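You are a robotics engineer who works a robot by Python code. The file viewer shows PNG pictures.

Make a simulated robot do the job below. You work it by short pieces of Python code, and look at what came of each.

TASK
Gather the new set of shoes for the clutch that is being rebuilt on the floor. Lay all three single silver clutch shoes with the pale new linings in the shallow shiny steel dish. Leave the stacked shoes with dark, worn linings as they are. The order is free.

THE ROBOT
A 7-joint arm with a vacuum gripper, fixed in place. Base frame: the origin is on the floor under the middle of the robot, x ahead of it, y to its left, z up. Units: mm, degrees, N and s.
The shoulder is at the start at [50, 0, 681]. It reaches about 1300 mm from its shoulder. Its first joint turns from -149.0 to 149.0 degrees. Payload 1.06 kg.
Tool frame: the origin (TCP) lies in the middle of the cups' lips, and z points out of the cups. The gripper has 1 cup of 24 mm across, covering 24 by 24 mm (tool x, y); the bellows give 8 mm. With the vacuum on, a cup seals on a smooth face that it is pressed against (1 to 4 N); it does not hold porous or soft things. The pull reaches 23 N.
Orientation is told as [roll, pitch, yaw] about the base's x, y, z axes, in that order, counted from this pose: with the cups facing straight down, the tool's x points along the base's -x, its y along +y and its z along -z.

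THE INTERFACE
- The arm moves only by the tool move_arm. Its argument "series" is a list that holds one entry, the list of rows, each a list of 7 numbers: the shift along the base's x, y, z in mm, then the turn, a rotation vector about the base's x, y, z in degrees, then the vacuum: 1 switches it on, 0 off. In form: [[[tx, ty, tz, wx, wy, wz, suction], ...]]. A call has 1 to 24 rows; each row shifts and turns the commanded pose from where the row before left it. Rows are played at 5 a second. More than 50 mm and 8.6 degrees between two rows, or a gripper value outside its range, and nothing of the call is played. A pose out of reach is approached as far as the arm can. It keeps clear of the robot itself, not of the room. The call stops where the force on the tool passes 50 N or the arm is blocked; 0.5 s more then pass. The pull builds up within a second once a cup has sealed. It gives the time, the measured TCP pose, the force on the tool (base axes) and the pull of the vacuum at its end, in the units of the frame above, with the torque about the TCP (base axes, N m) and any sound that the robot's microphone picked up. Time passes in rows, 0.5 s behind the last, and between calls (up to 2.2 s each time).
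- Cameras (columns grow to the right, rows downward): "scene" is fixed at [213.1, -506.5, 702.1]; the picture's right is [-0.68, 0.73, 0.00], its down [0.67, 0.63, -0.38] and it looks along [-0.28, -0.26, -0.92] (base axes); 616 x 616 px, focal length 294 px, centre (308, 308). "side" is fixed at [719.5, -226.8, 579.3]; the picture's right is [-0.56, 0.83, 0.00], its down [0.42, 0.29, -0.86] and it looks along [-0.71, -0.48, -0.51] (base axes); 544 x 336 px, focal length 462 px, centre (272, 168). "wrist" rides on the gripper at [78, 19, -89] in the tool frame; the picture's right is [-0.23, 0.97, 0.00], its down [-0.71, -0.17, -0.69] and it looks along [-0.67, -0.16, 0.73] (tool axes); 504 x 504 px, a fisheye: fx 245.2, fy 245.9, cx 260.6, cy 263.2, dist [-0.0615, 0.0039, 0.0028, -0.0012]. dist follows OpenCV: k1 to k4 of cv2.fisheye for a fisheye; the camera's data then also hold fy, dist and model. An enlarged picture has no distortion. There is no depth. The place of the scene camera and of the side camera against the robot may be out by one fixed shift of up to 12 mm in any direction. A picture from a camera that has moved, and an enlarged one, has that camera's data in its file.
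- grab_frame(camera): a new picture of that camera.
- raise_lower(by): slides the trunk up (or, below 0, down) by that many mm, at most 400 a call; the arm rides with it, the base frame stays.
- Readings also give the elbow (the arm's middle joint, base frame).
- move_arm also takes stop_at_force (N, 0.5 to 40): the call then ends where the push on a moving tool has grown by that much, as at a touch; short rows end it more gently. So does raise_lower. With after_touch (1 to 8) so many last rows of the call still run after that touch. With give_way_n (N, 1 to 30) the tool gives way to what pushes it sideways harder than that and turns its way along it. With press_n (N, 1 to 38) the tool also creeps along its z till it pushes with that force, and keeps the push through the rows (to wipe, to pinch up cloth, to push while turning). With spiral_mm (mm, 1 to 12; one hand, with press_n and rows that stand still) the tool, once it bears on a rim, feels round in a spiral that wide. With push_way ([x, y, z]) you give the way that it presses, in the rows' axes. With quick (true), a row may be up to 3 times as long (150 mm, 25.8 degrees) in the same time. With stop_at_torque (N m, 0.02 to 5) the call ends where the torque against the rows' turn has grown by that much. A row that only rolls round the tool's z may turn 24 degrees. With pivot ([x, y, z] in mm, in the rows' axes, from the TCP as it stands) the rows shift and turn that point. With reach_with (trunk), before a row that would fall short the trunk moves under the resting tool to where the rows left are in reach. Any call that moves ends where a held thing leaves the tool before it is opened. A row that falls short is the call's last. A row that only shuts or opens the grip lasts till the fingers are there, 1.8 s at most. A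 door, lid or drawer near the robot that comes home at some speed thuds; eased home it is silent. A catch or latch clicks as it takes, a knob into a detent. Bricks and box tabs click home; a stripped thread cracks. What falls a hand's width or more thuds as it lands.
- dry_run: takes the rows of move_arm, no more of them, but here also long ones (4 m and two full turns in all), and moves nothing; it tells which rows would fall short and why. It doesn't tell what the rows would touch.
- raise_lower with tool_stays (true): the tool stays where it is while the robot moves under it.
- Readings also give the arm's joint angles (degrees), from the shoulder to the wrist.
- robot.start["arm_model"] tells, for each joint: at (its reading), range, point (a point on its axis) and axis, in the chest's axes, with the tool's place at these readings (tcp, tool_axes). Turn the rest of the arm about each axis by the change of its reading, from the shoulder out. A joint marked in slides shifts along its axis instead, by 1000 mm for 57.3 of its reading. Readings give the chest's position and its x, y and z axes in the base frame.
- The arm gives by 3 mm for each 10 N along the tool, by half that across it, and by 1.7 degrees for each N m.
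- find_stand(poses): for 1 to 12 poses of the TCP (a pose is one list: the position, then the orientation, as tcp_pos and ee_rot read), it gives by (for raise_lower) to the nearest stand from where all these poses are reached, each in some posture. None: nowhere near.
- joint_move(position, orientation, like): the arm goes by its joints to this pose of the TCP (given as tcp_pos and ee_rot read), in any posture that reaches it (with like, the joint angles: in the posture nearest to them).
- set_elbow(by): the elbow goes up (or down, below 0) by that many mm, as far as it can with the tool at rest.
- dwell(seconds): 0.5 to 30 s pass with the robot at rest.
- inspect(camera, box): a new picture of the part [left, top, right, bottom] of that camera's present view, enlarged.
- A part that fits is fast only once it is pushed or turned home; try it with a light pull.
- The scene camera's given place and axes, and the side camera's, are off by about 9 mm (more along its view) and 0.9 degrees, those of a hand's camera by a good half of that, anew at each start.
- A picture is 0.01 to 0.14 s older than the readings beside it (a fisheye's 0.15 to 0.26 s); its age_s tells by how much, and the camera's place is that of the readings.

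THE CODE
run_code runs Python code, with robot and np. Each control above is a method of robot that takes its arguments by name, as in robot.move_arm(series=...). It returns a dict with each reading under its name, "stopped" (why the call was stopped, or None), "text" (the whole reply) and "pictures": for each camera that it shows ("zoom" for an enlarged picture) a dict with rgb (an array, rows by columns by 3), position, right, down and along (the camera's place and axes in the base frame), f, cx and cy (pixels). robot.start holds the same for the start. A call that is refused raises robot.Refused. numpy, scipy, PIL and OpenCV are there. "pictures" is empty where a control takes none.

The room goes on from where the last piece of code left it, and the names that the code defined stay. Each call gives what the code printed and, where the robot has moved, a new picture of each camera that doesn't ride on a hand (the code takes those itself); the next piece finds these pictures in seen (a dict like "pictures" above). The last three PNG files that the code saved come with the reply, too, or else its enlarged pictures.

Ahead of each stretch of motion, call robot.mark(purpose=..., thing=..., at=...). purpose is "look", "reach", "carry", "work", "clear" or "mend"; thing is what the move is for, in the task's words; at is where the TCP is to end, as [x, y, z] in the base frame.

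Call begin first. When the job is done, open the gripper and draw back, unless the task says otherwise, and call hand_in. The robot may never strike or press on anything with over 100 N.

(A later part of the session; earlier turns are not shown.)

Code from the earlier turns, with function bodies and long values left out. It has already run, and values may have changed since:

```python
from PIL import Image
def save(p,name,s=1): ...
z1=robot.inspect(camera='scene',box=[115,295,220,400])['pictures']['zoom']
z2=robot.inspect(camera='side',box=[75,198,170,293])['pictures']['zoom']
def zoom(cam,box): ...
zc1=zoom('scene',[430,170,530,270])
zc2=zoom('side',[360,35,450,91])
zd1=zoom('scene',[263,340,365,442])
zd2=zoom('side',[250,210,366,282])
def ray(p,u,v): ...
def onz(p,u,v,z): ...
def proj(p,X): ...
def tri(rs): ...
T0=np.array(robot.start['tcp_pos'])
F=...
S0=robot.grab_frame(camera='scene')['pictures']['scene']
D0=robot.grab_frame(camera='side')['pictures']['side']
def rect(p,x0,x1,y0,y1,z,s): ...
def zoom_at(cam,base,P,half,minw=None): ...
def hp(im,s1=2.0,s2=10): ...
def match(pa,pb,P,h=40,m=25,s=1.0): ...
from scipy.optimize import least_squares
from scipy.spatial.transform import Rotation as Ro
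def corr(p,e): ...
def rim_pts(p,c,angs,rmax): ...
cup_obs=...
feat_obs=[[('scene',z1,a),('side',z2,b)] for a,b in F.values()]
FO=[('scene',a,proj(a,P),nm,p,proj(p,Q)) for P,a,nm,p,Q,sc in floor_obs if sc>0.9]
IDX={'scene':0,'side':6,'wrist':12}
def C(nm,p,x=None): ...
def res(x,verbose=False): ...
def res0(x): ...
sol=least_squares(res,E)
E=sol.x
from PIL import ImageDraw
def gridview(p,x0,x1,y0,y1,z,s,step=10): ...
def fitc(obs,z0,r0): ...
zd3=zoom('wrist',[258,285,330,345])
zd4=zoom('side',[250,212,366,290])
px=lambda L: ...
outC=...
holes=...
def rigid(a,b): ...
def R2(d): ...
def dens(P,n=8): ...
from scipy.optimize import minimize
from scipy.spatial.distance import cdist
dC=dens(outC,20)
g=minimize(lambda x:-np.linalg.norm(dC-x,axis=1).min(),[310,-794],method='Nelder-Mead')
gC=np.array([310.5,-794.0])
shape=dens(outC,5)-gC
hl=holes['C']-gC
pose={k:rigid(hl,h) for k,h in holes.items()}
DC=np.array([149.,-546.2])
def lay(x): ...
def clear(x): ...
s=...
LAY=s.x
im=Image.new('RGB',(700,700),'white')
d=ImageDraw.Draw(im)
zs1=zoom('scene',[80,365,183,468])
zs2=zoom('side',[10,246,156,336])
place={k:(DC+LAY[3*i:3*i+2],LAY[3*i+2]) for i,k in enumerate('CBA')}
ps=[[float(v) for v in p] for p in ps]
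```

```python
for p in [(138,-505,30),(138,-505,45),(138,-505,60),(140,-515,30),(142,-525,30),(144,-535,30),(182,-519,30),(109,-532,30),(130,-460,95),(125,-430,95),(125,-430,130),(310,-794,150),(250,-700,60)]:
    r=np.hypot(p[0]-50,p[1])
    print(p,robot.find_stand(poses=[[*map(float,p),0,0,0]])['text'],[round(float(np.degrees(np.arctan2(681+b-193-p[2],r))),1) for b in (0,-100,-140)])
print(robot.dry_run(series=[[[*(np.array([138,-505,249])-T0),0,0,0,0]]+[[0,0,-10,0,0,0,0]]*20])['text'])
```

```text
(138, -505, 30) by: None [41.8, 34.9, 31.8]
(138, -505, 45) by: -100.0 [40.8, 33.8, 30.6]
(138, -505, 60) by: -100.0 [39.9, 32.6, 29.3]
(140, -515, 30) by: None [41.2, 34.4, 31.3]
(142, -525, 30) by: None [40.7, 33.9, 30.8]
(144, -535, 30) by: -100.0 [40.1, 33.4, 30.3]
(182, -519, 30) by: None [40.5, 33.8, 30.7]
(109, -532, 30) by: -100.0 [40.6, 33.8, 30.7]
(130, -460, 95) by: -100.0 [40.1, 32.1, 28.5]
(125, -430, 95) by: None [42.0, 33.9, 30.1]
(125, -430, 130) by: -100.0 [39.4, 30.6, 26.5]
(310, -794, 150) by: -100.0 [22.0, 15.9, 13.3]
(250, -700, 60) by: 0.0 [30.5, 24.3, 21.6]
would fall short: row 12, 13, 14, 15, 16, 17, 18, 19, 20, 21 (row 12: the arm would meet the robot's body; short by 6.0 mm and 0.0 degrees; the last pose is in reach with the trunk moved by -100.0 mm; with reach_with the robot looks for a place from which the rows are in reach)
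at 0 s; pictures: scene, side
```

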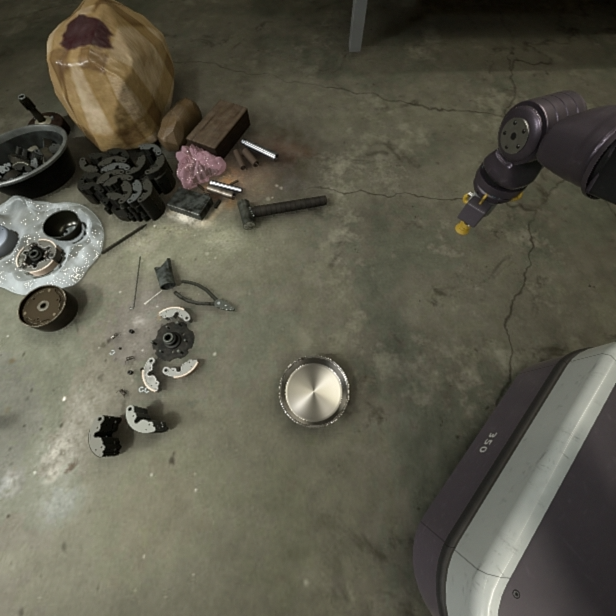

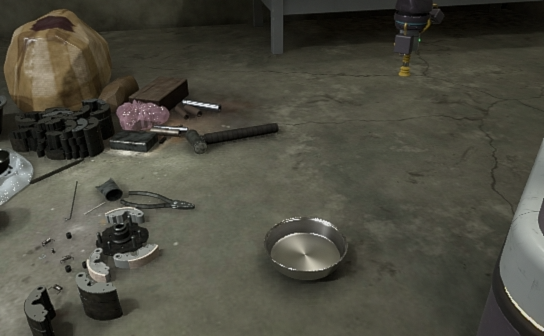

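```python
robot.mark(purpose='reach',thing='first silver clutch shoe',at=[310.5,-794,20])
r=robot.raise_lower(by=-135);print(r['text'])
T1=np.array(r['tcp_pos'])
way=[(310.5,-794,70,0),(310.5,-794,15,0),(310.5,-794,80,0),(138,-505,85,21),(138,-505,25,21),(138,-505,80,21),(384.5,-830,70,0),(384.5,-830,15,0),(384.5,-830,80,0),(190,-557,85,-12),(190,-557,25,-12),(190,-557,80,-12),(253,-933,70,0),(253,-933,15,0),(253,-933,80,0),(119,-576,85,-13),(119,-576,25,-13)]
W=np.array([(*T1,0)]+way);dW=np.diff(W,axis=0)
print(robot.dry_run(series=[[[a,b,c,0,0,y,0] for a,b,c,y in dW.tolist()]])['text'])
```

```text
t: 2.2
tcp_pos: [-226.6, -527.3, 113.7]
ee_rot: [-0.1, 0.0, 0.0]
wrist_force: [0.2, -0.5, 0.4]
moment: [-0.03, 0.02, 0.02]
pull: 0.0
joint angles: [117.6, 68.4, 5.3, 3.9, 0.0, -68.4, -117.6]
elbow: [-182.1, -443.5, 344.4]
trunk travel left (down, up): [-41.0, 669.0]
chest position: [0.3, -0.4, 543.5]
chest axes: [[1.0, 0.0, 0.0], [0.0, 1.0, 0.0001], [0.0, -0.0001, 1.0]]
every row is in reach
at 2 s; pictures: scene, side
```

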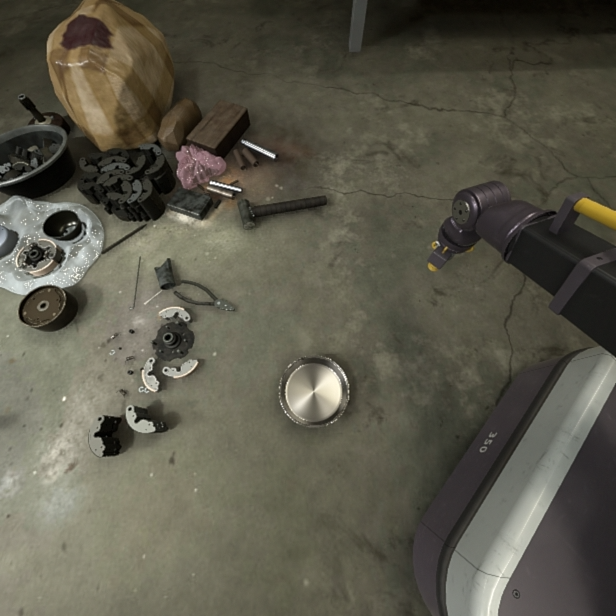

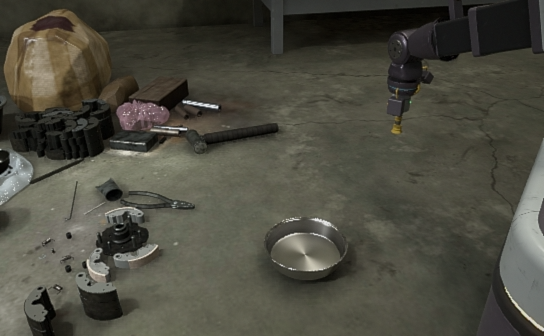

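```python
def add_cup(T,cams=('scene','side')):
    for nm in cams:
        base=S0 if nm=='scene' else D0
        u,v=proj(C(nm,base),T);h=(50,50) if nm=='scene' else (45,28)
        p=zoom(nm,[int(u-h[0]),int(v-h[1]),int(u+h[0]),int(v+h[1])]);q=C(nm,p)
        c=proj(q,T);dn=proj(q,T-[0,0,10])-c;a0=np.degrees(np.arctan2(dn[1],dn[0]))
        rad=q['f']*12.5/((T-q['position'])@q['along'])
        cup_obs.append((nm,p,T.copy(),rim_pts(p,c,a0+np.arange(-90,91,12),rad*1.6)))
def add_floor(pts,other='scene',half=60,h=35,m=12):
    w=robot.grab_frame(camera='wrist')['pictures']['wrist']
    for q in pts:
        P=np.array([*q,0.]);a=zoom_at(other,C(other,S0 if other=='scene' else D0),P,half);c=zoom_at('wrist',C('wrist',w),P,half)
        if a is None or c is None: print(q,'out');continue
        Q,sc=match(C(other,a),C('wrist',c),P,h=h,m=m);print(q,None if Q is None else (Q-P)[:2],round(sc,2))
        if sc>0.9: FO.append((other,a,proj(C(other,a),P),'wrist',c,proj(C('wrist',c),Q)))
def solve():
    global E,sol
    sol=least_squares(res,E,loss='soft_l1',f_scale=2);E=sol.x;res(E,True);print(E[:18].reshape(3,6),E[18])
add_cup(T1)
add_floor([(-230,-750),(-130,-720),(-200,-450),(-200,-620),(-250,-330),(-60,-400),(-370,-700)])
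del feat_obs[2]
solve()
print(onz(C('scene',z1),298,441,20))
state={'r':r,'cmd':np.array([*T1,0.])}
def path_rows(way,vac,step=45,rnd=0):
    # way: list of (x,y,z,yaw); corners rounded, eased at both ends
    W=np.array([state['cmd']]+[np.array(w,float) for w in way])
    P=[W[0]]
    for i in range(1,len(W)-1):
        la,lb=np.linalg.norm((W[i]-W[i-1])[:3]),np.linalg.norm((W[i+1]-W[i])[:3])
        a=W[i]+(W[i-1]-W[i])*min(rnd/la,0.5);b=W[i]+(W[i+1]-W[i])*min(rnd/lb,0.5)
        P+=[(1-t)**2*a+2*t*(1-t)*W[i]+t*t*b for t in np.linspace(0,1,12)]
    P=np.array(P+[W[-1]]);s=np.r_[0,np.cumsum(np.linalg.norm(np.diff(P[:,:3],axis=0),axis=1)+1e-9)]
    for n in range(1,25):
        w=np.array([min(1,0.3*(i+1),0.3*(n-i)) for i in range(n)])
        if w.sum()*step>=s[-1]: break
    t=np.r_[0,np.cumsum(w)]/w.sum()*s[-1]
    Q=np.stack([np.interp(t,s,P[:,j]) for j in range(4)],1)
    return [[a,b,c,0,0,y,vac] for a,b,c,y in np.diff(Q,axis=0).tolist()],W[-1]
def go(way,vac,step=45,rnd=25,**kw):
    rows,end=path_rows(way,vac,step,rnd)
    r=robot.move_arm(series=[rows],**kw);state['r']=r;state['cmd']=end
    print({k:r[k] for k in ('t','tcp_pos','ee_rot','wrist_force','moment','pull','stopped')});return r
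robot.mark(purpose='reach',thing='first silver clutch shoe',at=[310.5,-794,20])
r=go([(310.5,-794,75,0),(310.5,-794,45,0)],0,rnd=40);print(r['text'])
w1=robot.grab_frame(camera='wrist')['pictures']['wrist'];save(w1,'w1.png',1.5)
```

```text
(-230, -750) [ 0.77 -0.5 ] 0.99
(-130, -720) [ 1.12 -0.39] 0.99
(-200, -450) [0.58 0.14] 0.99
(-200, -620) [ 0.73 -0.16] 0.98
(-250, -330) [ 0.48 -0.17] 0.99
(-60, -400) [ 0.82 -0.07] 0.99
(-370, -700) [1.49 0.76] 0.79
floor 0.25 cup [(np.float64(0.01), np.float64(0.04)), (np.float64(-0.01), np.float64(0.05)), (np.float64(0.16), np.float64(0.13)), (np.float64(0.7), np.float64(0.48)), (np.float64(-0.51), np.float64(0.37))] feat 0.25
[[ 6.77  0.96  7.57 -0.5  -0.41  0.25]
 [ 0.36 -0.19  0.83  0.44 -0.06  0.87]
 [ 3.71 -0.46 -5.7  -0.18 -0.08 -0.2 ]] 12.487386546117673
[ 346.6  -825.67   20.  ]
{'t': 6.0, 'tcp_pos': [311.3, -794.3, 46.1], 'ee_rot': [-0.1, 0.0, 0.0], 'wrist_force': [-0.6, -0.3, -0.5], 'moment': [0.04, 0.03, 0.01], 'pull': 0.0, 'stopped': None}
t: 6.0
tcp_pos: [311.3, -794.3, 46.1]
ee_rot: [-0.1, 0.0, 0.0]
wrist_force: [-0.6, -0.3, -0.5]
moment: [0.04, 0.03, 0.01]
pull: 0.0
joint angles: [71.7, 70.0, 12.3, 11.2, 0.0, -70.0, -71.7]
elbow: [282.4, -705.2, 272.5]
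joints allow a turn about the tool's z of: [240.0, -100.0]
trunk travel left (down, up): [-41.0, 669.0]
chest position: [0.3, -0.5, 543.5]
chest axes: [[1.0, 0.0, 0.0], [0.0, 1.0, 0.0001], [0.0, -0.0001, 1.0]]
at 6 s; pictures: scene, side, w1.png
```

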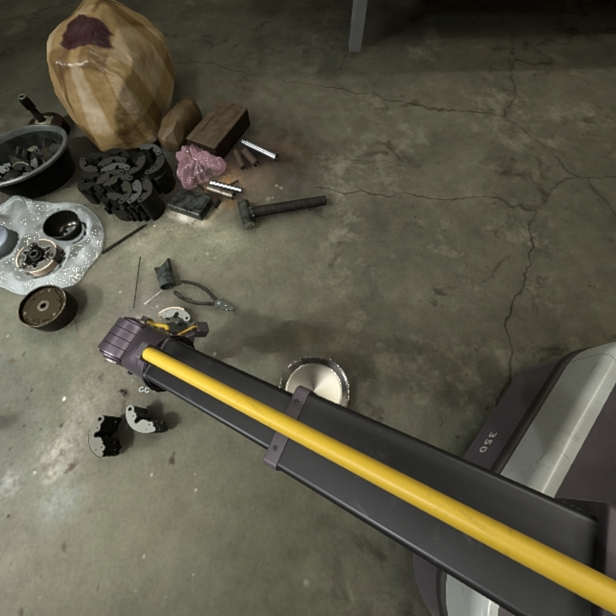

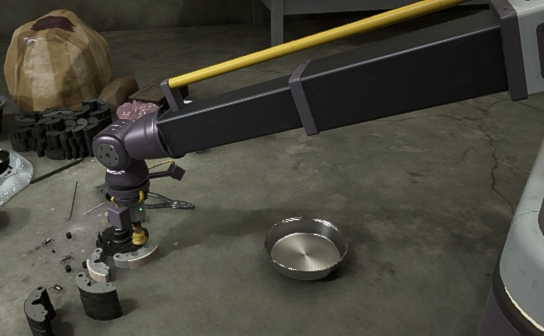

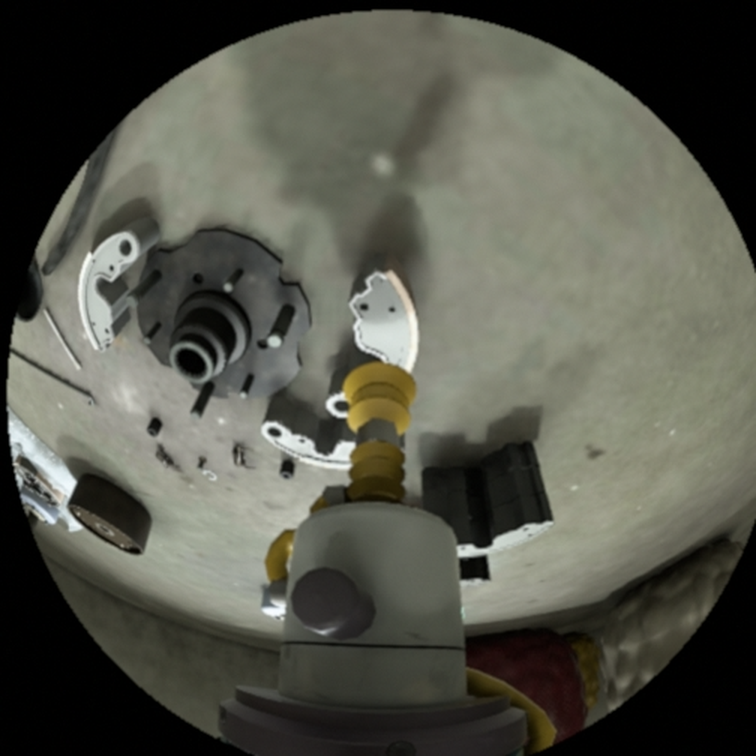

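```python
T2=np.array(r['tcp_pos'])
add_cup(T2,('side',))
zw1=zoom('wrist',[195,170,310,285]);zw1b=zoom('wrist',[40,140,160,260]);zw1c=zoom('wrist',[165,250,245,330])
print(zw1['position'])
a=gridview(C('wrist',zw1),275,360,-840,-770,20,9);b=gridview(C('scene',z1),275,360,-840,-770,20,9)
im=Image.new('RGB',(a.width*2,a.height));im.paste(a,(0,0));im.paste(b,(a.width,0));im.save('a.png')
im=Image.new('RGB',(504*3,504))
for i,p in enumerate((zw1,zw1b,zw1c)): im.paste(Image.fromarray(p['rgb']),(504*i,0))
im.save('b.png')
p=cup_obs[-1][1];im=Image.fromarray(p['rgb']).resize((1088,672),Image.LANCZOS);d=ImageDraw.Draw(im)
def circ(T,rad=12): return np.array(T)+np.array([[rad*np.cos(t),rad*np.sin(t),0] for t in np.linspace(0,2*np.pi,40)])
for T in (T2,[*T2[:2],20]): d.line([tuple(x) for x in proj(C('side',p),circ(T))*2],fill='red')
im.save('c.png')
```

```text
[ 233.7 -775.1  134.8]
at 6 s; pictures: a.png, b.png, c.png
```

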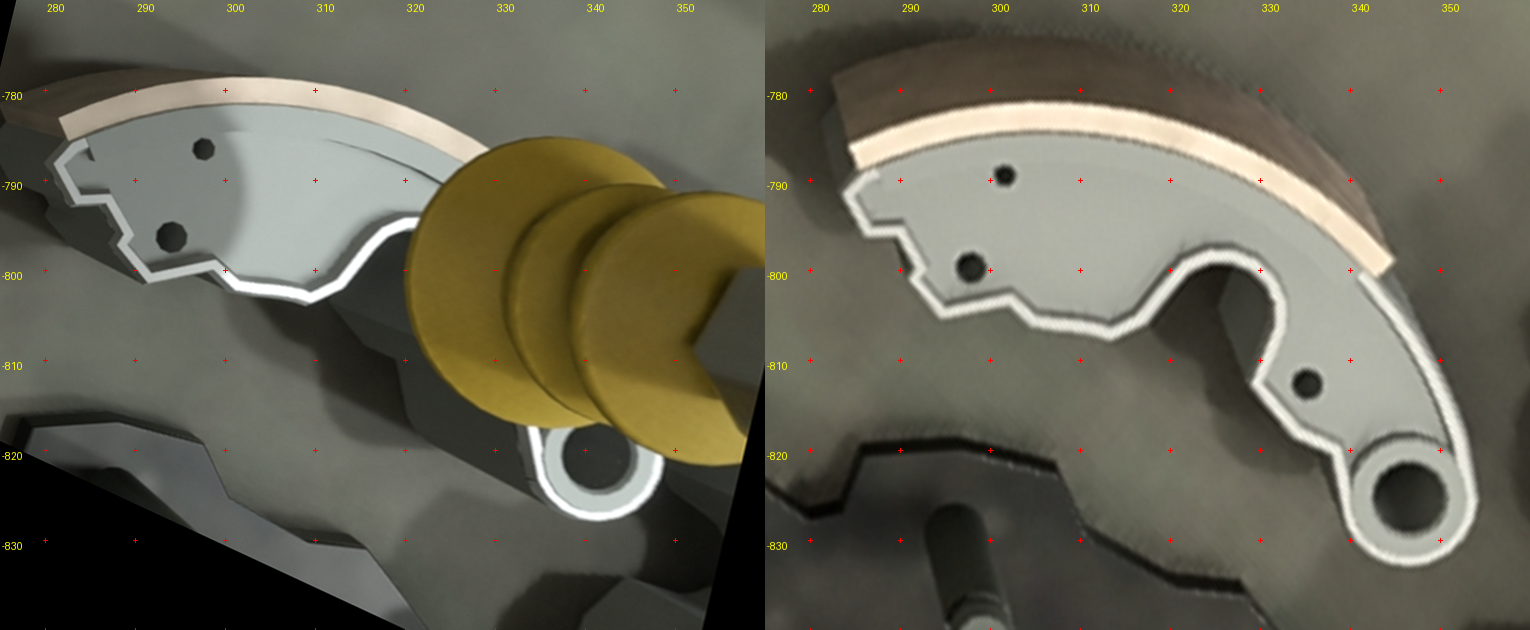

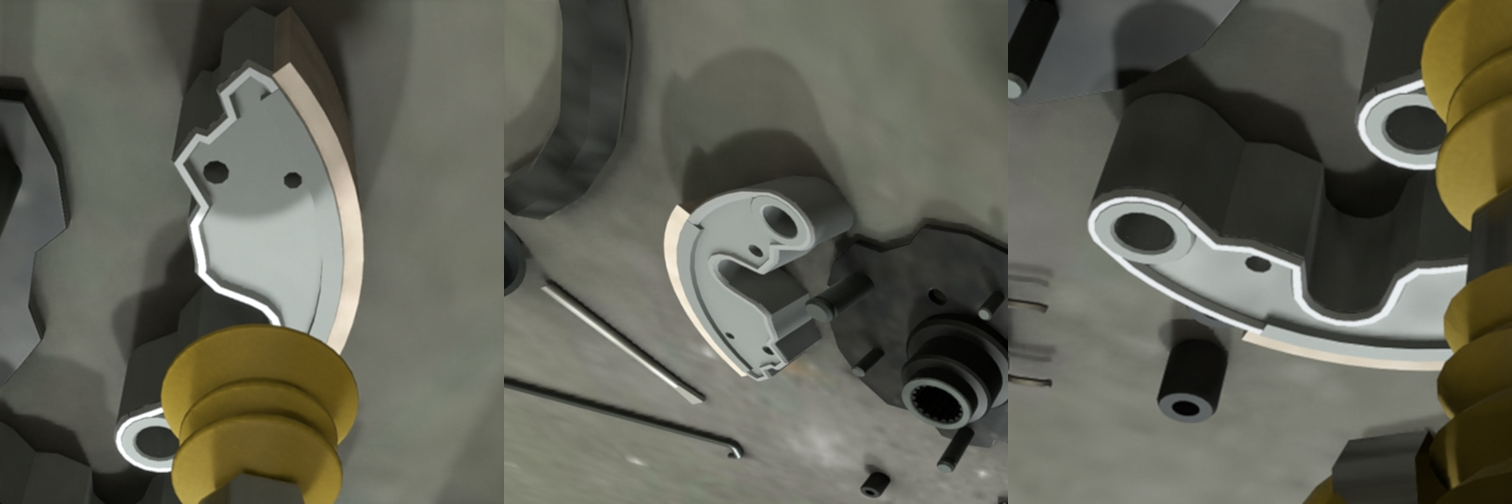

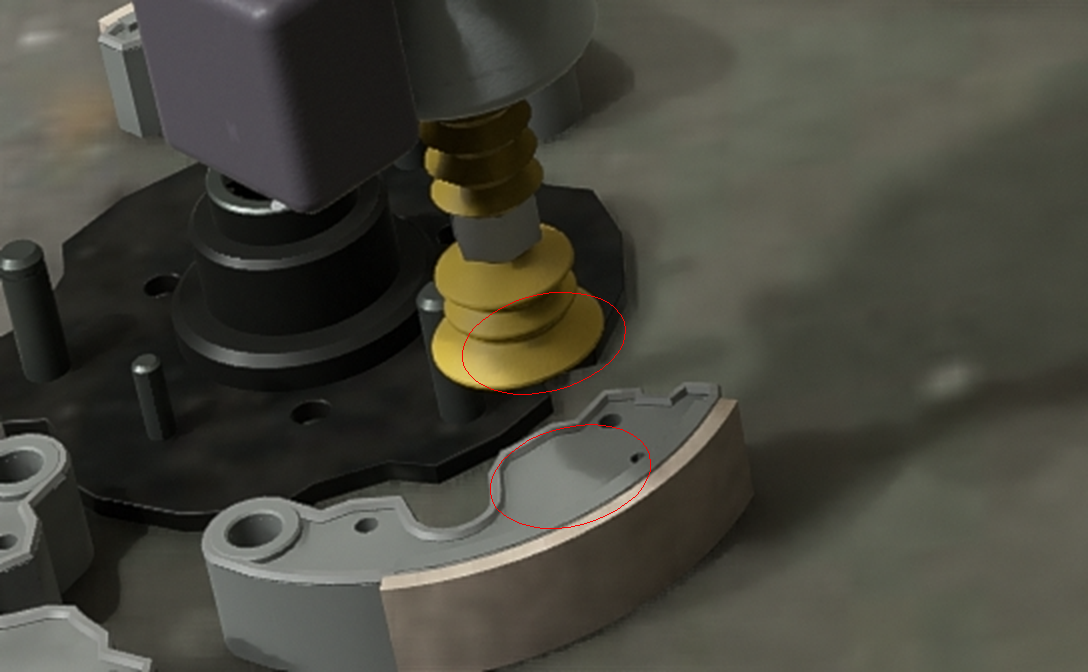

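```python
Wf={'C_h2':(zw1,(215.5,172)),'C_piv':(zw1,(156,439.5)),'A_piv':(zw1b,(780-504,222)),'A_h1':(zw1b,(756-504,250.5)),'B_piv':(zw1c,(1144-1008,231)),'B_h1':(zw1c,(1258-1008,264)),'hub':(zw1b,(937-504,403))}
feat_obs=[]
for k,(a,b) in F.items():
    if k=='A_h2': f=[('scene',z1,np.add(a,.4)),('wrist',zw1b,(767.5-504,350))]
    else: f=[('scene',z1,np.add(a,.4)),('side',z2,np.add(b,.4))]
    if k in Wf: f.append(('wrist',*Wf[k]))
    feat_obs.append(f)
feat_obs.append([('scene',z1,(447.3,420)),('wrist',zw1,(292.5,180.5))])
solve()
for k,f in zip(list(F)+['C_h3'],feat_obs): print(k,tri([ray(C(n,p),*uv) for n,p,uv in f]))
print(np.sqrt(np.diag(np.linalg.inv(sol.jac.T@sol.jac)))[:18].reshape(3,6))
def show():
    a=gridview(C('wrist',zw1),275,360,-840,-770,20,9);b=gridview(C('scene',z1),275,360,-840,-770,20,9)
    im=Image.new('RGB',(a.width*2,a.height));im.paste(a,(0,0));im.paste(b,(a.width,0));im.save('a.png')
    p=cup_obs[-1][1];im=Image.fromarray(p['rgb']).resize((1088,672),Image.LANCZOS);d=ImageDraw.Draw(im)
    for T in (T2,[*T2[:2],20]): d.line([tuple(x) for x in proj(C('side',p),circ(T))*2],fill='red')
    im.save('c.png')
show()
```

```text
floor 0.43 cup [(np.float64(-0.0), np.float64(0.04)), (np.float64(0.06), np.float64(0.19)), (np.float64(0.73), np.float64(0.28)), (np.float64(0.28), np.float64(0.33)), (np.float64(-0.99), np.float64(0.32)), (np.float64(0.57), np.float64(0.34))] feat 0.52
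[[ 7.28  2.63 10.15 -0.44 -0.31 -0.05]
 [ 4.6   0.34  3.72  0.44 -0.19  0.67]
 [ 3.22 -0.06 -5.79  0.02  0.13 -0.41]] 12.506148309510161
A_piv (array([ 233.51, -886.87,   19.1 ]), [0.6, 0.5, 1.1])
A_h1 (array([ 238.19, -901.97,   17.81]), [0.4, 0.8, 1.1])
A_h2 (array([ 266.63, -933.17,   13.39]), [0.0, 0.0])
B_piv (array([ 355.1 , -864.77,   17.74]), [0.5, 1.3, 1.5])
B_h1 (array([ 366.68, -853.29,   16.42]), [0.7, 1.9, 1.5])
B_h2 (array([ 377.48, -813.87,   18.48]), [0.3, 0.3])
B_h3 (array([ 387.81, -817.35,   17.52]), [0.1, 0.1])
C_piv (array([ 344.02, -821.93,   17.73]), [1.3, 0.8, 1.2])
C_h1 (array([ 334.4 , -810.09,   16.71]), [0.2, 0.2])
C_h2 (array([ 295.79, -796.88,   16.93]), [0.8, 0.7, 0.4])
hub (array([ 293.32, -875.05,   30.18]), [0.5, 1.8, 1.6])
C_h3 (array([ 300.73, -787.53,   14.36]), [0.2, 0.2])
[[0.94 0.79 0.31 0.07 0.07 0.03]
 [1.23 0.66 0.52 0.04 0.07 0.02]
 [0.11 0.09 0.25 0.03 0.04 0.04]]
at 6 s; pictures: a.png, c.png
```

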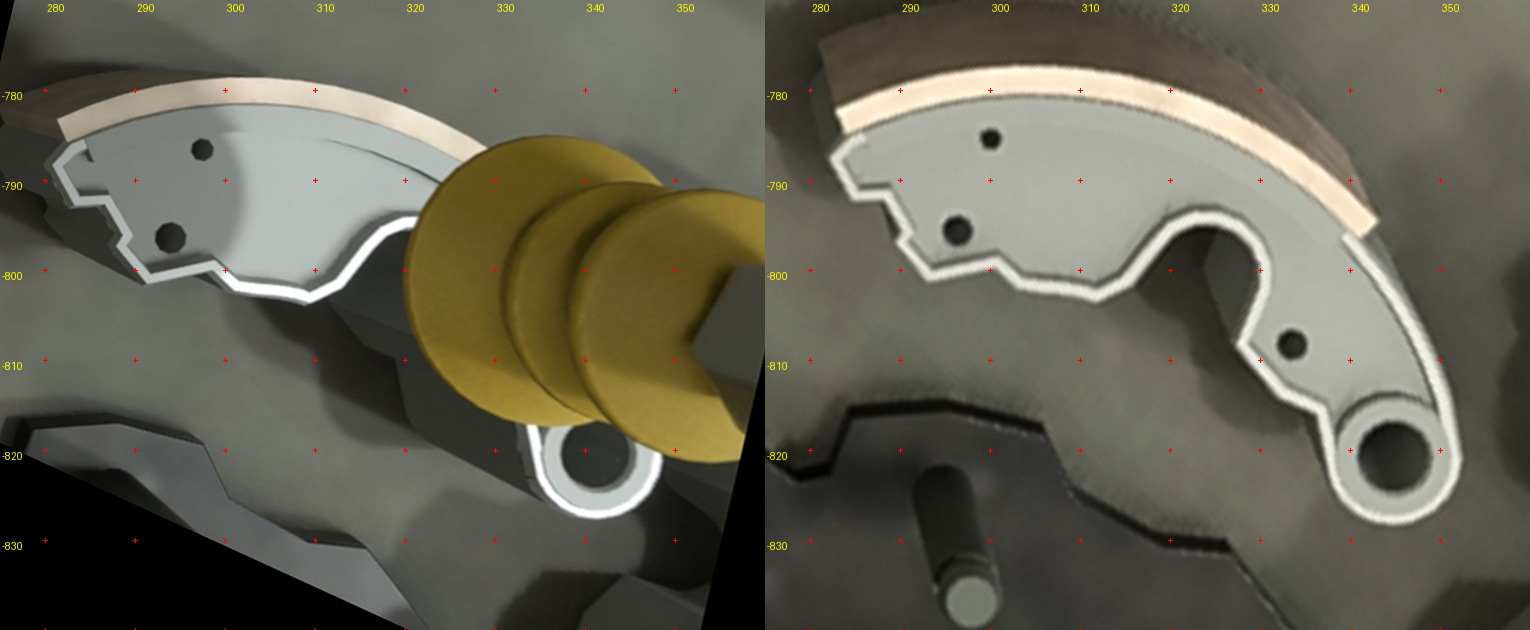

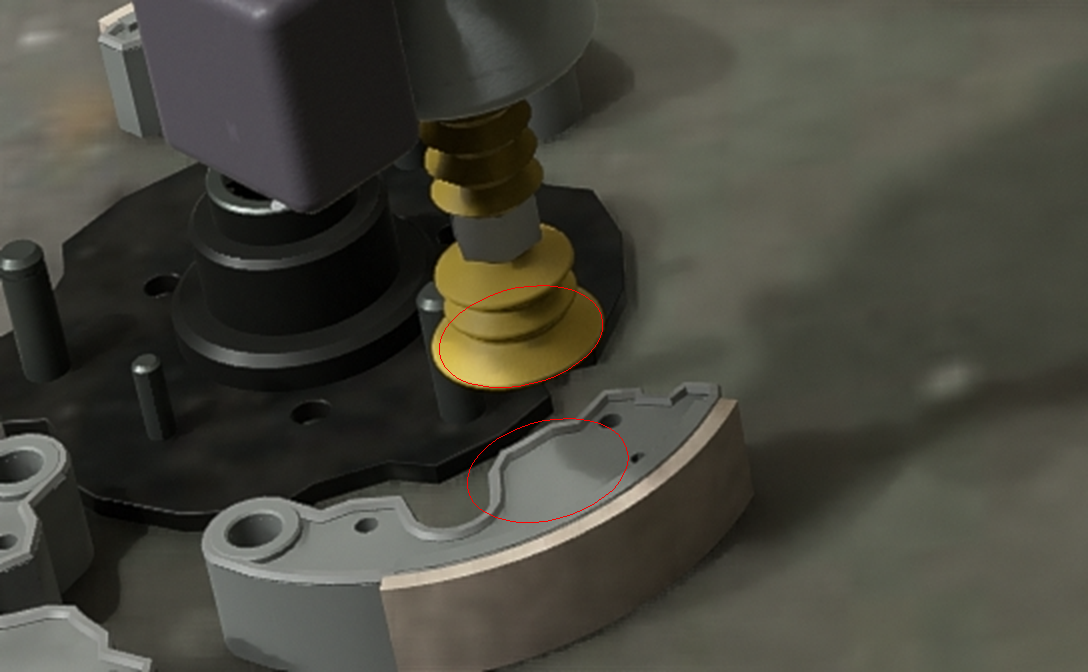

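```python
add_floor([(245,-775),(210,-720),(290,-690),(180,-790),(370,-660)],other='side',half=45,h=25,m=10)
POSES=[T0,T1,T2]
def pidx(pos,wrist): 
    return int(np.argmin([abs(np.linalg.norm(np.array(pos)-T)-(119.8 if wrist else 0))+(abs(pos[2]-T[2]-88.6) if wrist else 0) for T in POSES]))
def C(nm,p,x=None,off=True):
    x=E if x is None else x
    q=corr(p,x[IDX[nm]:IDX[nm]+6])
    if nm=='wrist' and off:
        i=pidx(p['position'],True);o=x[19+6*i:25+6*i];R=Ro.from_rotvec(np.radians(o[3:])).as_matrix()
        q['position']=POSES[i]+o[:3]+R@(q['position']-POSES[i])
        for k in('right','down','along'): q[k]=R@q[k]
    return q
def res(x,verbose=False):
    r1=np.concatenate([(onz(C(n1,a,x),*ua,0)-onz(C(n2,b,x),*ub,0))[:2] for n1,a,ua,n2,b,ub in FO])
    r2=[]
    for nm,p,T,uv in cup_obs:
        q=C(nm,p,x);i=pidx(T,False);T=T+x[19+6*i:22+6*i]
        r2.append(np.array([np.linalg.norm((onz(q,u,v,T[2]+0.3)-T)[:2])-x[18] for u,v in uv]))
    r3=[]
    for f in feat_obs:
        rs=[ray(C(n,p,x),*uv) for n,p,uv in f];X,_=tri(rs)
        for o,d in rs: r3+=list(np.cross(X-o,d))
    pr=np.r_[x[0:3]/9,x[3:6]/0.7,x[6:9]/9,x[9:12]/0.7,x[12:15]/4,x[15:18]/0.4,(x[18]-12)/0.6,(x[19:].reshape(-1,6)/[2,2,2,.2,.2,.2]).ravel()]
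    if verbose: print('floor',np.std(r1).round(2),'cup',[(float(r.mean().round(2)),float(r.std().round(2))) for r in r2],'feat',np.std(r3).round(2))
    return np.r_[r1/0.3,np.concatenate([r/(0.15 if o[0]=='wrist' else 0.6) for r,o in zip(r2,cup_obs)]),np.array(r3)/0.3,pr]
E=np.r_[E[:19],np.zeros(18)];solve();print(E[19:].reshape(-1,6))
for k,f in zip(list(F)+['C_h3'],feat_obs): print(k,tri([ray(C(n,p),*uv) for n,p,uv in f]))
print(np.sqrt(np.diag(np.linalg.inv(sol.jac.T@sol.jac))))
print('true tcp',T2+E[31:34])
show()
```

```text
(245, -775) [-1.32 -1.11] 0.95
(210, -720) out
(290, -690) [-1.7  -3.35] 0.97
(180, -790) out
(370, -660) out
floor 0.39 cup [(-0.01, 0.05), (-0.14, 0.07), (0.02, 0.15), (0.41, 0.45), (-0.35, 0.13), (0.34, 0.26)] feat 0.26
[[ 6.9   2.27 10.57 -0.41 -0.31  0.14]
 [ 1.22  0.49  5.72  0.47 -0.02  0.81]
 [ 3.96 -0.01 -6.01  0.03 -0.21 -0.27]] 12.54234602319104
[[-0.05 -0.04 -0.87  0.11 -0.2   0.13]
 [ 0.12 -0.11  0.01  0.22  0.18  0.13]
 [ 0.41  0.03  1.65 -1.17  0.04 -0.32]]
A_piv (array([ 232.57, -888.22,   20.15]), [0.4, 0.4, 0.4])
A_h1 (array([ 237.22, -903.22,   19.23]), [0.2, 0.2, 0.2])
A_h2 (array([ 264.79, -930.54,   20.49]), [0.1, 0.1])
B_piv (array([ 354.4 , -865.65,   19.94]), [0.2, 0.4, 0.5])
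B_h1 (array([ 365.98, -854.24,   18.55]), [0.6, 1.1, 0.5])
B_h2 (array([ 376.53, -815.58,   19.02]), [0.1, 0.1])
B_h3 (array([ 386.84, -819.09,   18.08]), [0.1, 0.1])
C_piv (array([ 343.51, -822.8 ,   19.59]), [0.7, 0.4, 0.5])
C_h1 (array([ 333.51, -811.71,   17.18]), [0.1, 0.1])
C_h2 (array([ 295.51, -797.52,   18.58]), [0.7, 0.8, 0.2])
hub (array([ 292.75, -875.83,   32.05]), [0.4, 1.0, 0.7])
C_h3 (array([ 299.51, -787.59,   18.67]), [0.1, 0.1])
[1.55 1.25 2.44 0.05 0.09 0.17 2.99 0.83 3.47 0.03 0.16 0.09 0.4  0.32
 0.45 0.14 0.18 0.18 0.06 1.33 1.33 0.82 0.15 0.14 0.13 1.33 1.33 0.41
 0.15 0.15 0.13 1.72 1.69 0.29 0.24 0.17 0.16]
true tcp [ 311.71 -794.27   47.75]
at 6 s; pictures: a.png, c.png
```

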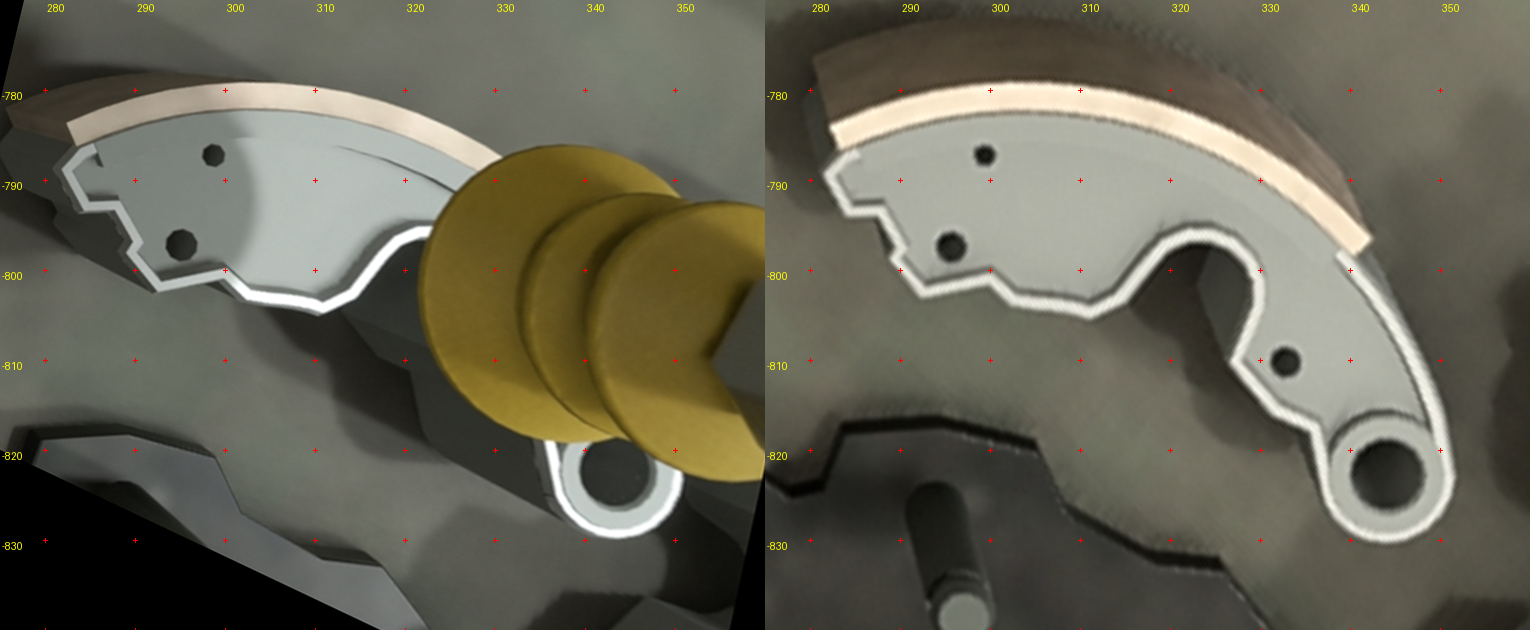

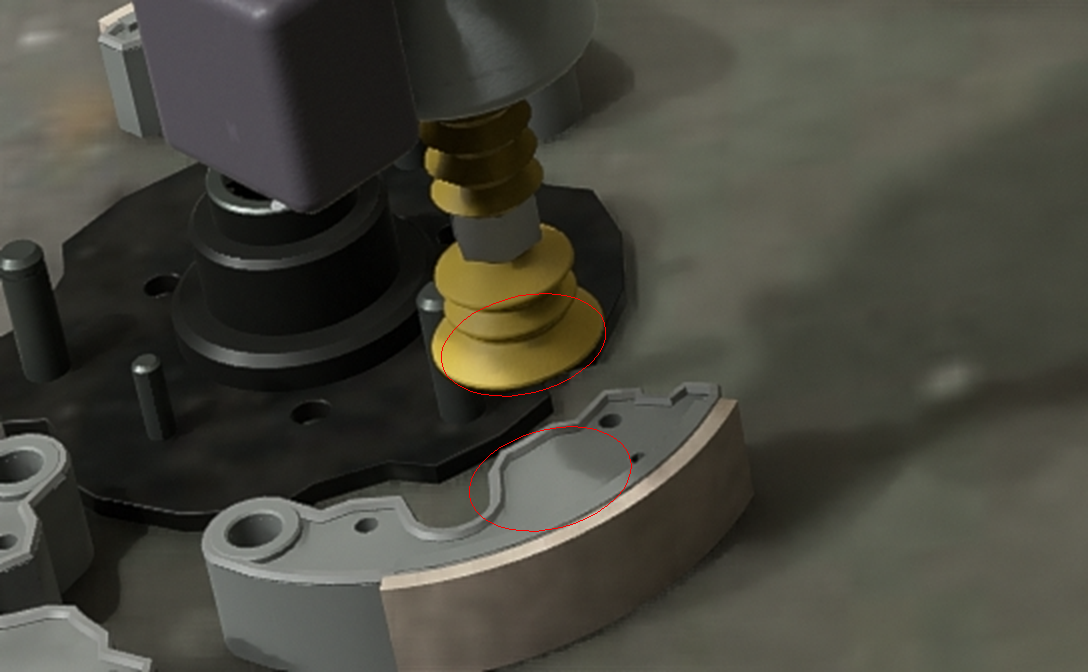

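```python
def rep(r): print({k:r[k] for k in ('t','tcp_pos','ee_rot','wrist_force','moment','pull','stopped')})
robot.mark(purpose='reach',thing='first silver clutch shoe',at=[308.1,-791.7,17])
rows=[[-1.2,1.0,-5,0,0,0,0],[-1.2,1.0,-5,0,0,0,0],[-0.8,0.6,-5,0,0,0,0],[0,0,-5,0,0,0,0],[0,0,-4,0,0,0,1]]+[[0,0,-1.6,0,0,0,1]]*7
r=robot.move_arm(series=[rows],stop_at_force=3.5);print(r['text'])
def look(T,name='l.png'):
    u,v=proj(C('side',D0),T);u=np.clip(u,46,498);v=np.clip(v,29,307)
    p=zoom('side',[int(u-45),int(v-28),int(u+45),int(v+28)]);w=zoom('wrist',[155,165,355,365])
    im=Image.new('RGB',(816+504,504));im.paste(Image.fromarray(p['rgb']).resize((816,504),Image.LANCZOS),(0,0));im.paste(Image.fromarray(w['rgb']),(816,0));im.save(name);return p,w
lp,lw=look(np.array(r['tcp_pos']))
```

```text
t: 8.3
tcp_pos: [309.0, -791.2, 20.6]
ee_rot: [-0.1, 0.0, 0.0]
wrist_force: [0.1, 0.8, -1.1]
moment: [0.0, 0.02, 0.02]
pull: 23.3
joint angles: [71.9, 68.4, 12.5, 11.3, 0.0, -68.4, -71.9]
elbow: [279.1, -706.3, 250.2]
joints allow a turn about the tool's z of: [240.0, -100.0]
trunk travel left (down, up): [-38.0, 672.0]
chest position: [0.3, -0.4, 543.5]
chest axes: [[1.0, 0.0, 0.0], [0.0, 1.0, 0.0], [0.0, 0.0, 1.0]]
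stopped in row 9: the force on the tool changed by as much as was asked; the commanded pose now lies on the row's line, as far along as the tool got
at 8 s; pictures: scene, side, l.png
```

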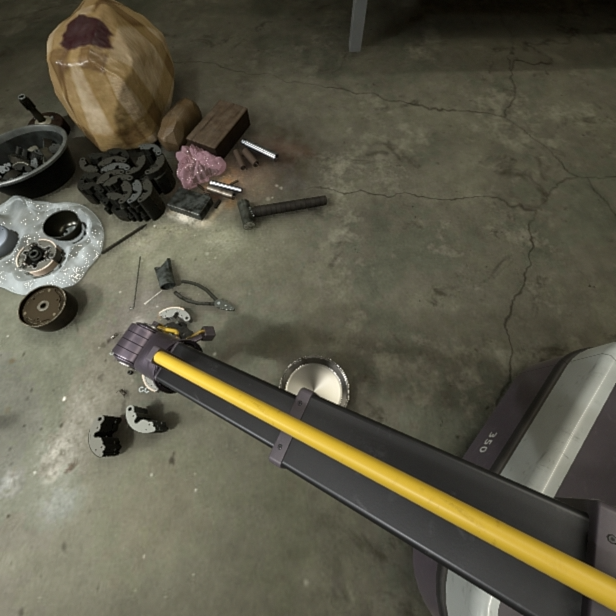

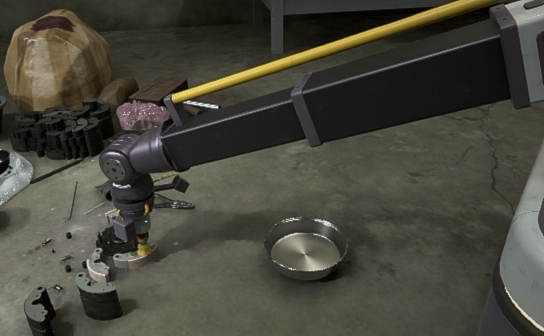

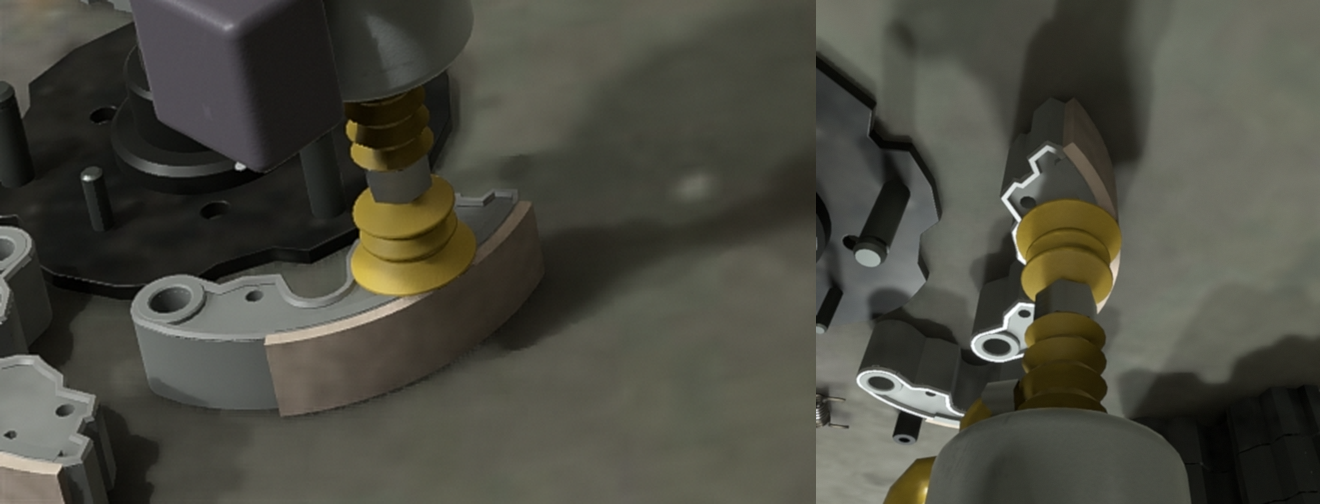

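```python
Dd=tri([ray(C('scene',zd1),307.4,311.4),ray(C('side',zd2),875.4-616,210.4)]);print(Dd)
DC=Dd[0][:2]
place={k:(DC+LAY[3*i:3*i+2],LAY[3*i+2]) for i,k in enumerate('CBA')};print(place)
Tg=np.array(r['tcp_pos']);TgC=Tg.copy();state['cmd']=np.array([*Tg,0.])
(x,y),yw=place['C']
robot.mark(purpose='carry',thing='first silver clutch shoe to the steel dish',at=[float(x),float(y),32])
r=go([(Tg[0],Tg[1],100,0),(x,y,105,yw),(x,y,68,yw)],1,step=35,rnd=45)
T=np.array(r['tcp_pos'])
def dishview(T,yw,k):
    p=zoom('side',[250,205,366,285]);im=Image.fromarray(p['rgb']).resize((1088,672),Image.LANCZOS);d=ImageDraw.Draw(im)
    o=shape@R2(pose[k][0]+yw).T+T[:2]
    for z,c in((T[2],'red'),(12,'cyan')): d.line([tuple(x) for x in proj(C('side',p),np.c_[o,np.full(len(o),z)])*2],fill=c)
    im.save('c.png')
    w=robot.grab_frame(camera='wrist')['pictures']['wrist'];q=C('wrist',w,off=False)
    im=Image.fromarray(w['rgb']).resize((1008,1008),Image.LANCZOS);d=ImageDraw.Draw(im)
    for z,c in((T[2],'red'),(12,'cyan')): d.line([tuple(x) for x in proj(q,np.c_[o,np.full(len(o),z)])*2],fill=c)
    for z,rad in((12,63.5),(42,75)): d.line([tuple(x) for x in proj(q,circ([*DC,z],rad))*2],fill='lime')
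    im.save('w.png');return p,w
_=dishview(T,yw,'C')
```

```text
(array([ 147.86, -545.63,   11.69]), [0.0, 0.0])
{'C': (array([ 136.84, -504.64]), np.float64(20.9721813793858)), 'B': (array([ 188.78, -556.74]), np.float64(-12.480729791808477)), 'A': (array([ 117.67, -575.37]), np.float64(-12.903417498636173))}
{'t': 11.6, 'tcp_pos': [136.2, -504.0, 67.1], 'ee_rot': [0.3, 0.1, 20.9], 'wrist_force': [0.1, 0.7, -1.5], 'moment': [-0.03, 0.04, 0.02], 'pull': 23.0, 'stopped': None}
at 12 s; pictures: scene, side, c.png, w.png
```

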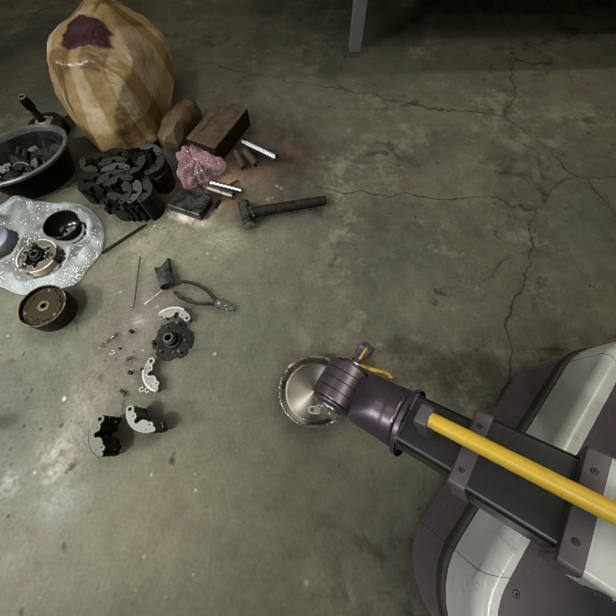

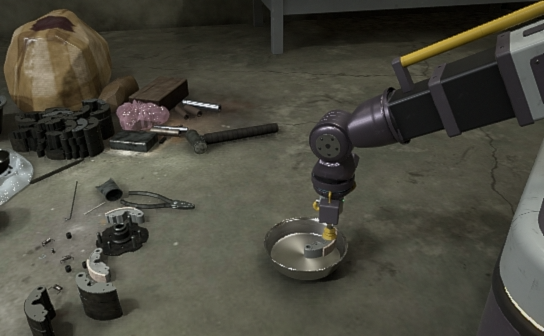

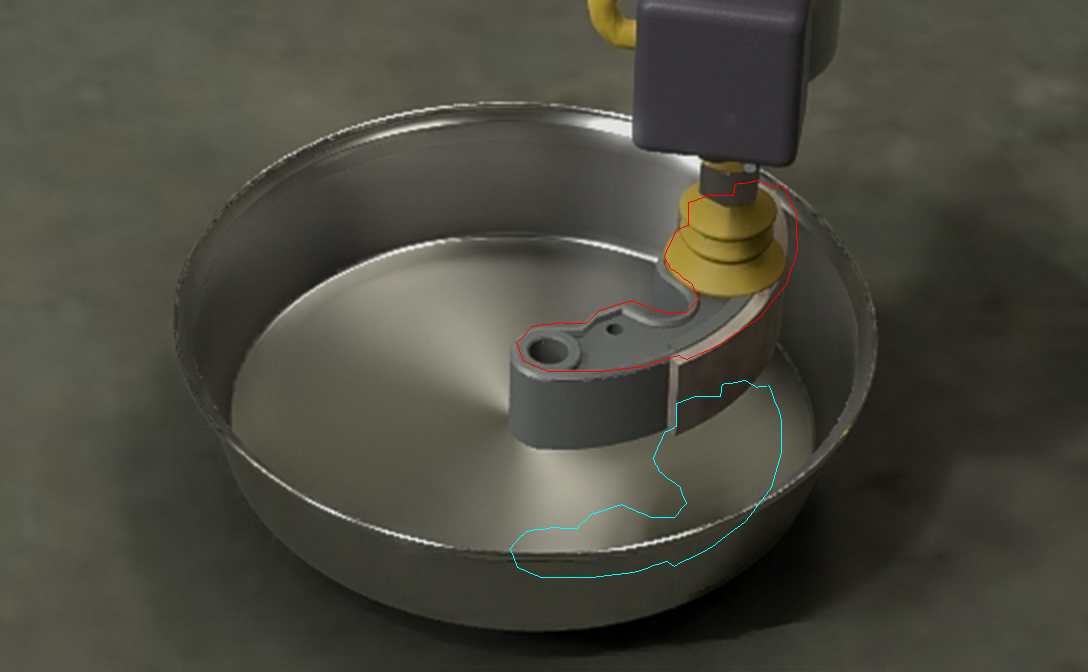

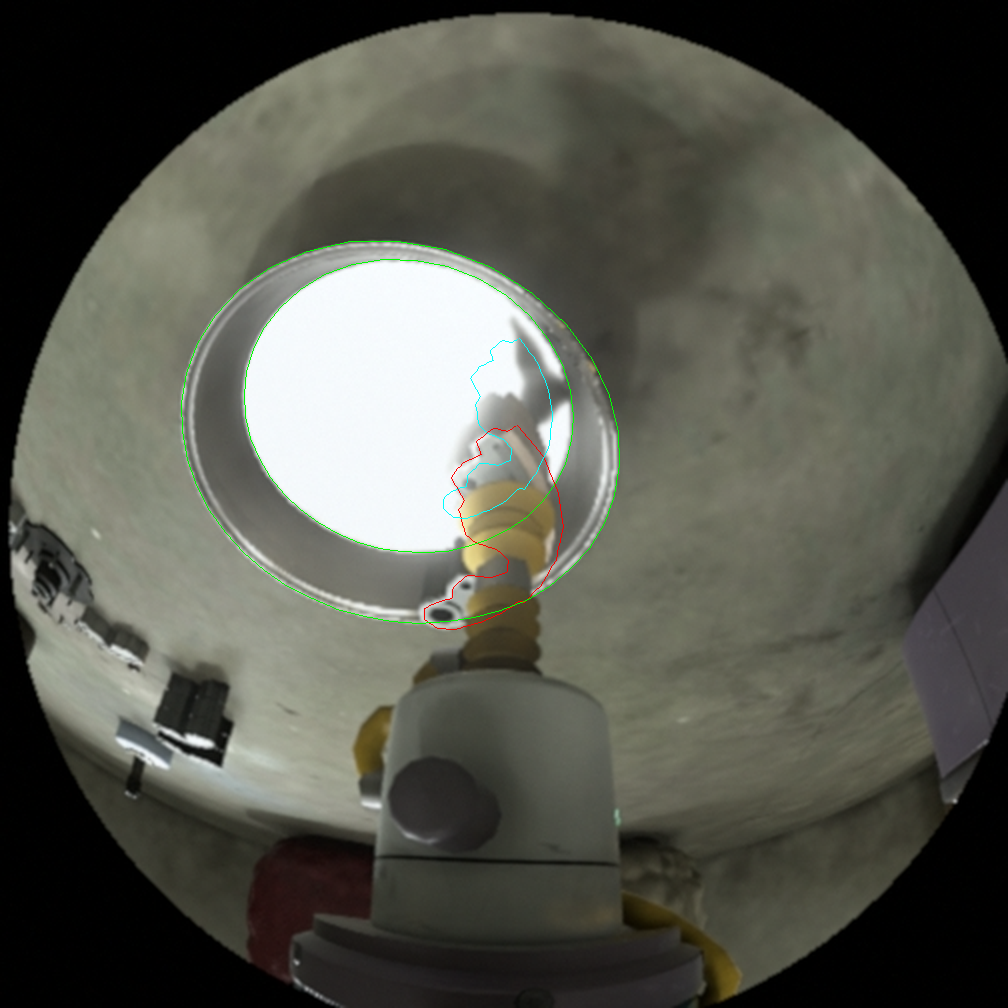

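```python
rows=[[0,0.2,-5,0,0,0,1]]*5+[[0,0,-4.5,0,0,0,1],[0,0,-3,0,0,0,1]]+[[0,0,-1.5,0,0,0,1]]*7
print(robot.dry_run(series=[rows])['text'])
r=robot.move_arm(series=[rows],stop_at_force=3);print(r['text'])
T=np.array(r['tcp_pos']);_=dishview(T,yw,'C')
z3=zoom('scene',[115,295,220,400]);gridview(C('scene',z3),215,415,-960,-770,20,6).save('r1.png')
```

```text
every row is in reach
t: 13.9
tcp_pos: [136.4, -503.4, 35.9]
ee_rot: [0.3, 0.1, 20.9]
wrist_force: [0.5, 0.0, -1.4]
moment: [0.05, 0.0, 0.0]
pull: 22.8
joint angles: [80.3, 58.4, 4.0, 2.9, -0.2, -58.6, -101.0]
elbow: [121.8, -420.6, 281.5]
joints allow a turn about the tool's z of: [270.0, -70.0]
trunk travel left (down, up): [-38.0, 672.0]
chest position: [0.3, -0.4, 543.5]
chest axes: [[1.0, 0.0, 0.0], [0.0, 1.0, 0.0001], [0.0, -0.0001, 1.0]]
stopped in row 9: the force on the tool changed by as much as was asked; the commanded pose now lies on the row's line, as far along as the tool got
at 14 s; pictures: scene, side, c.png, w.png, r1.png
```

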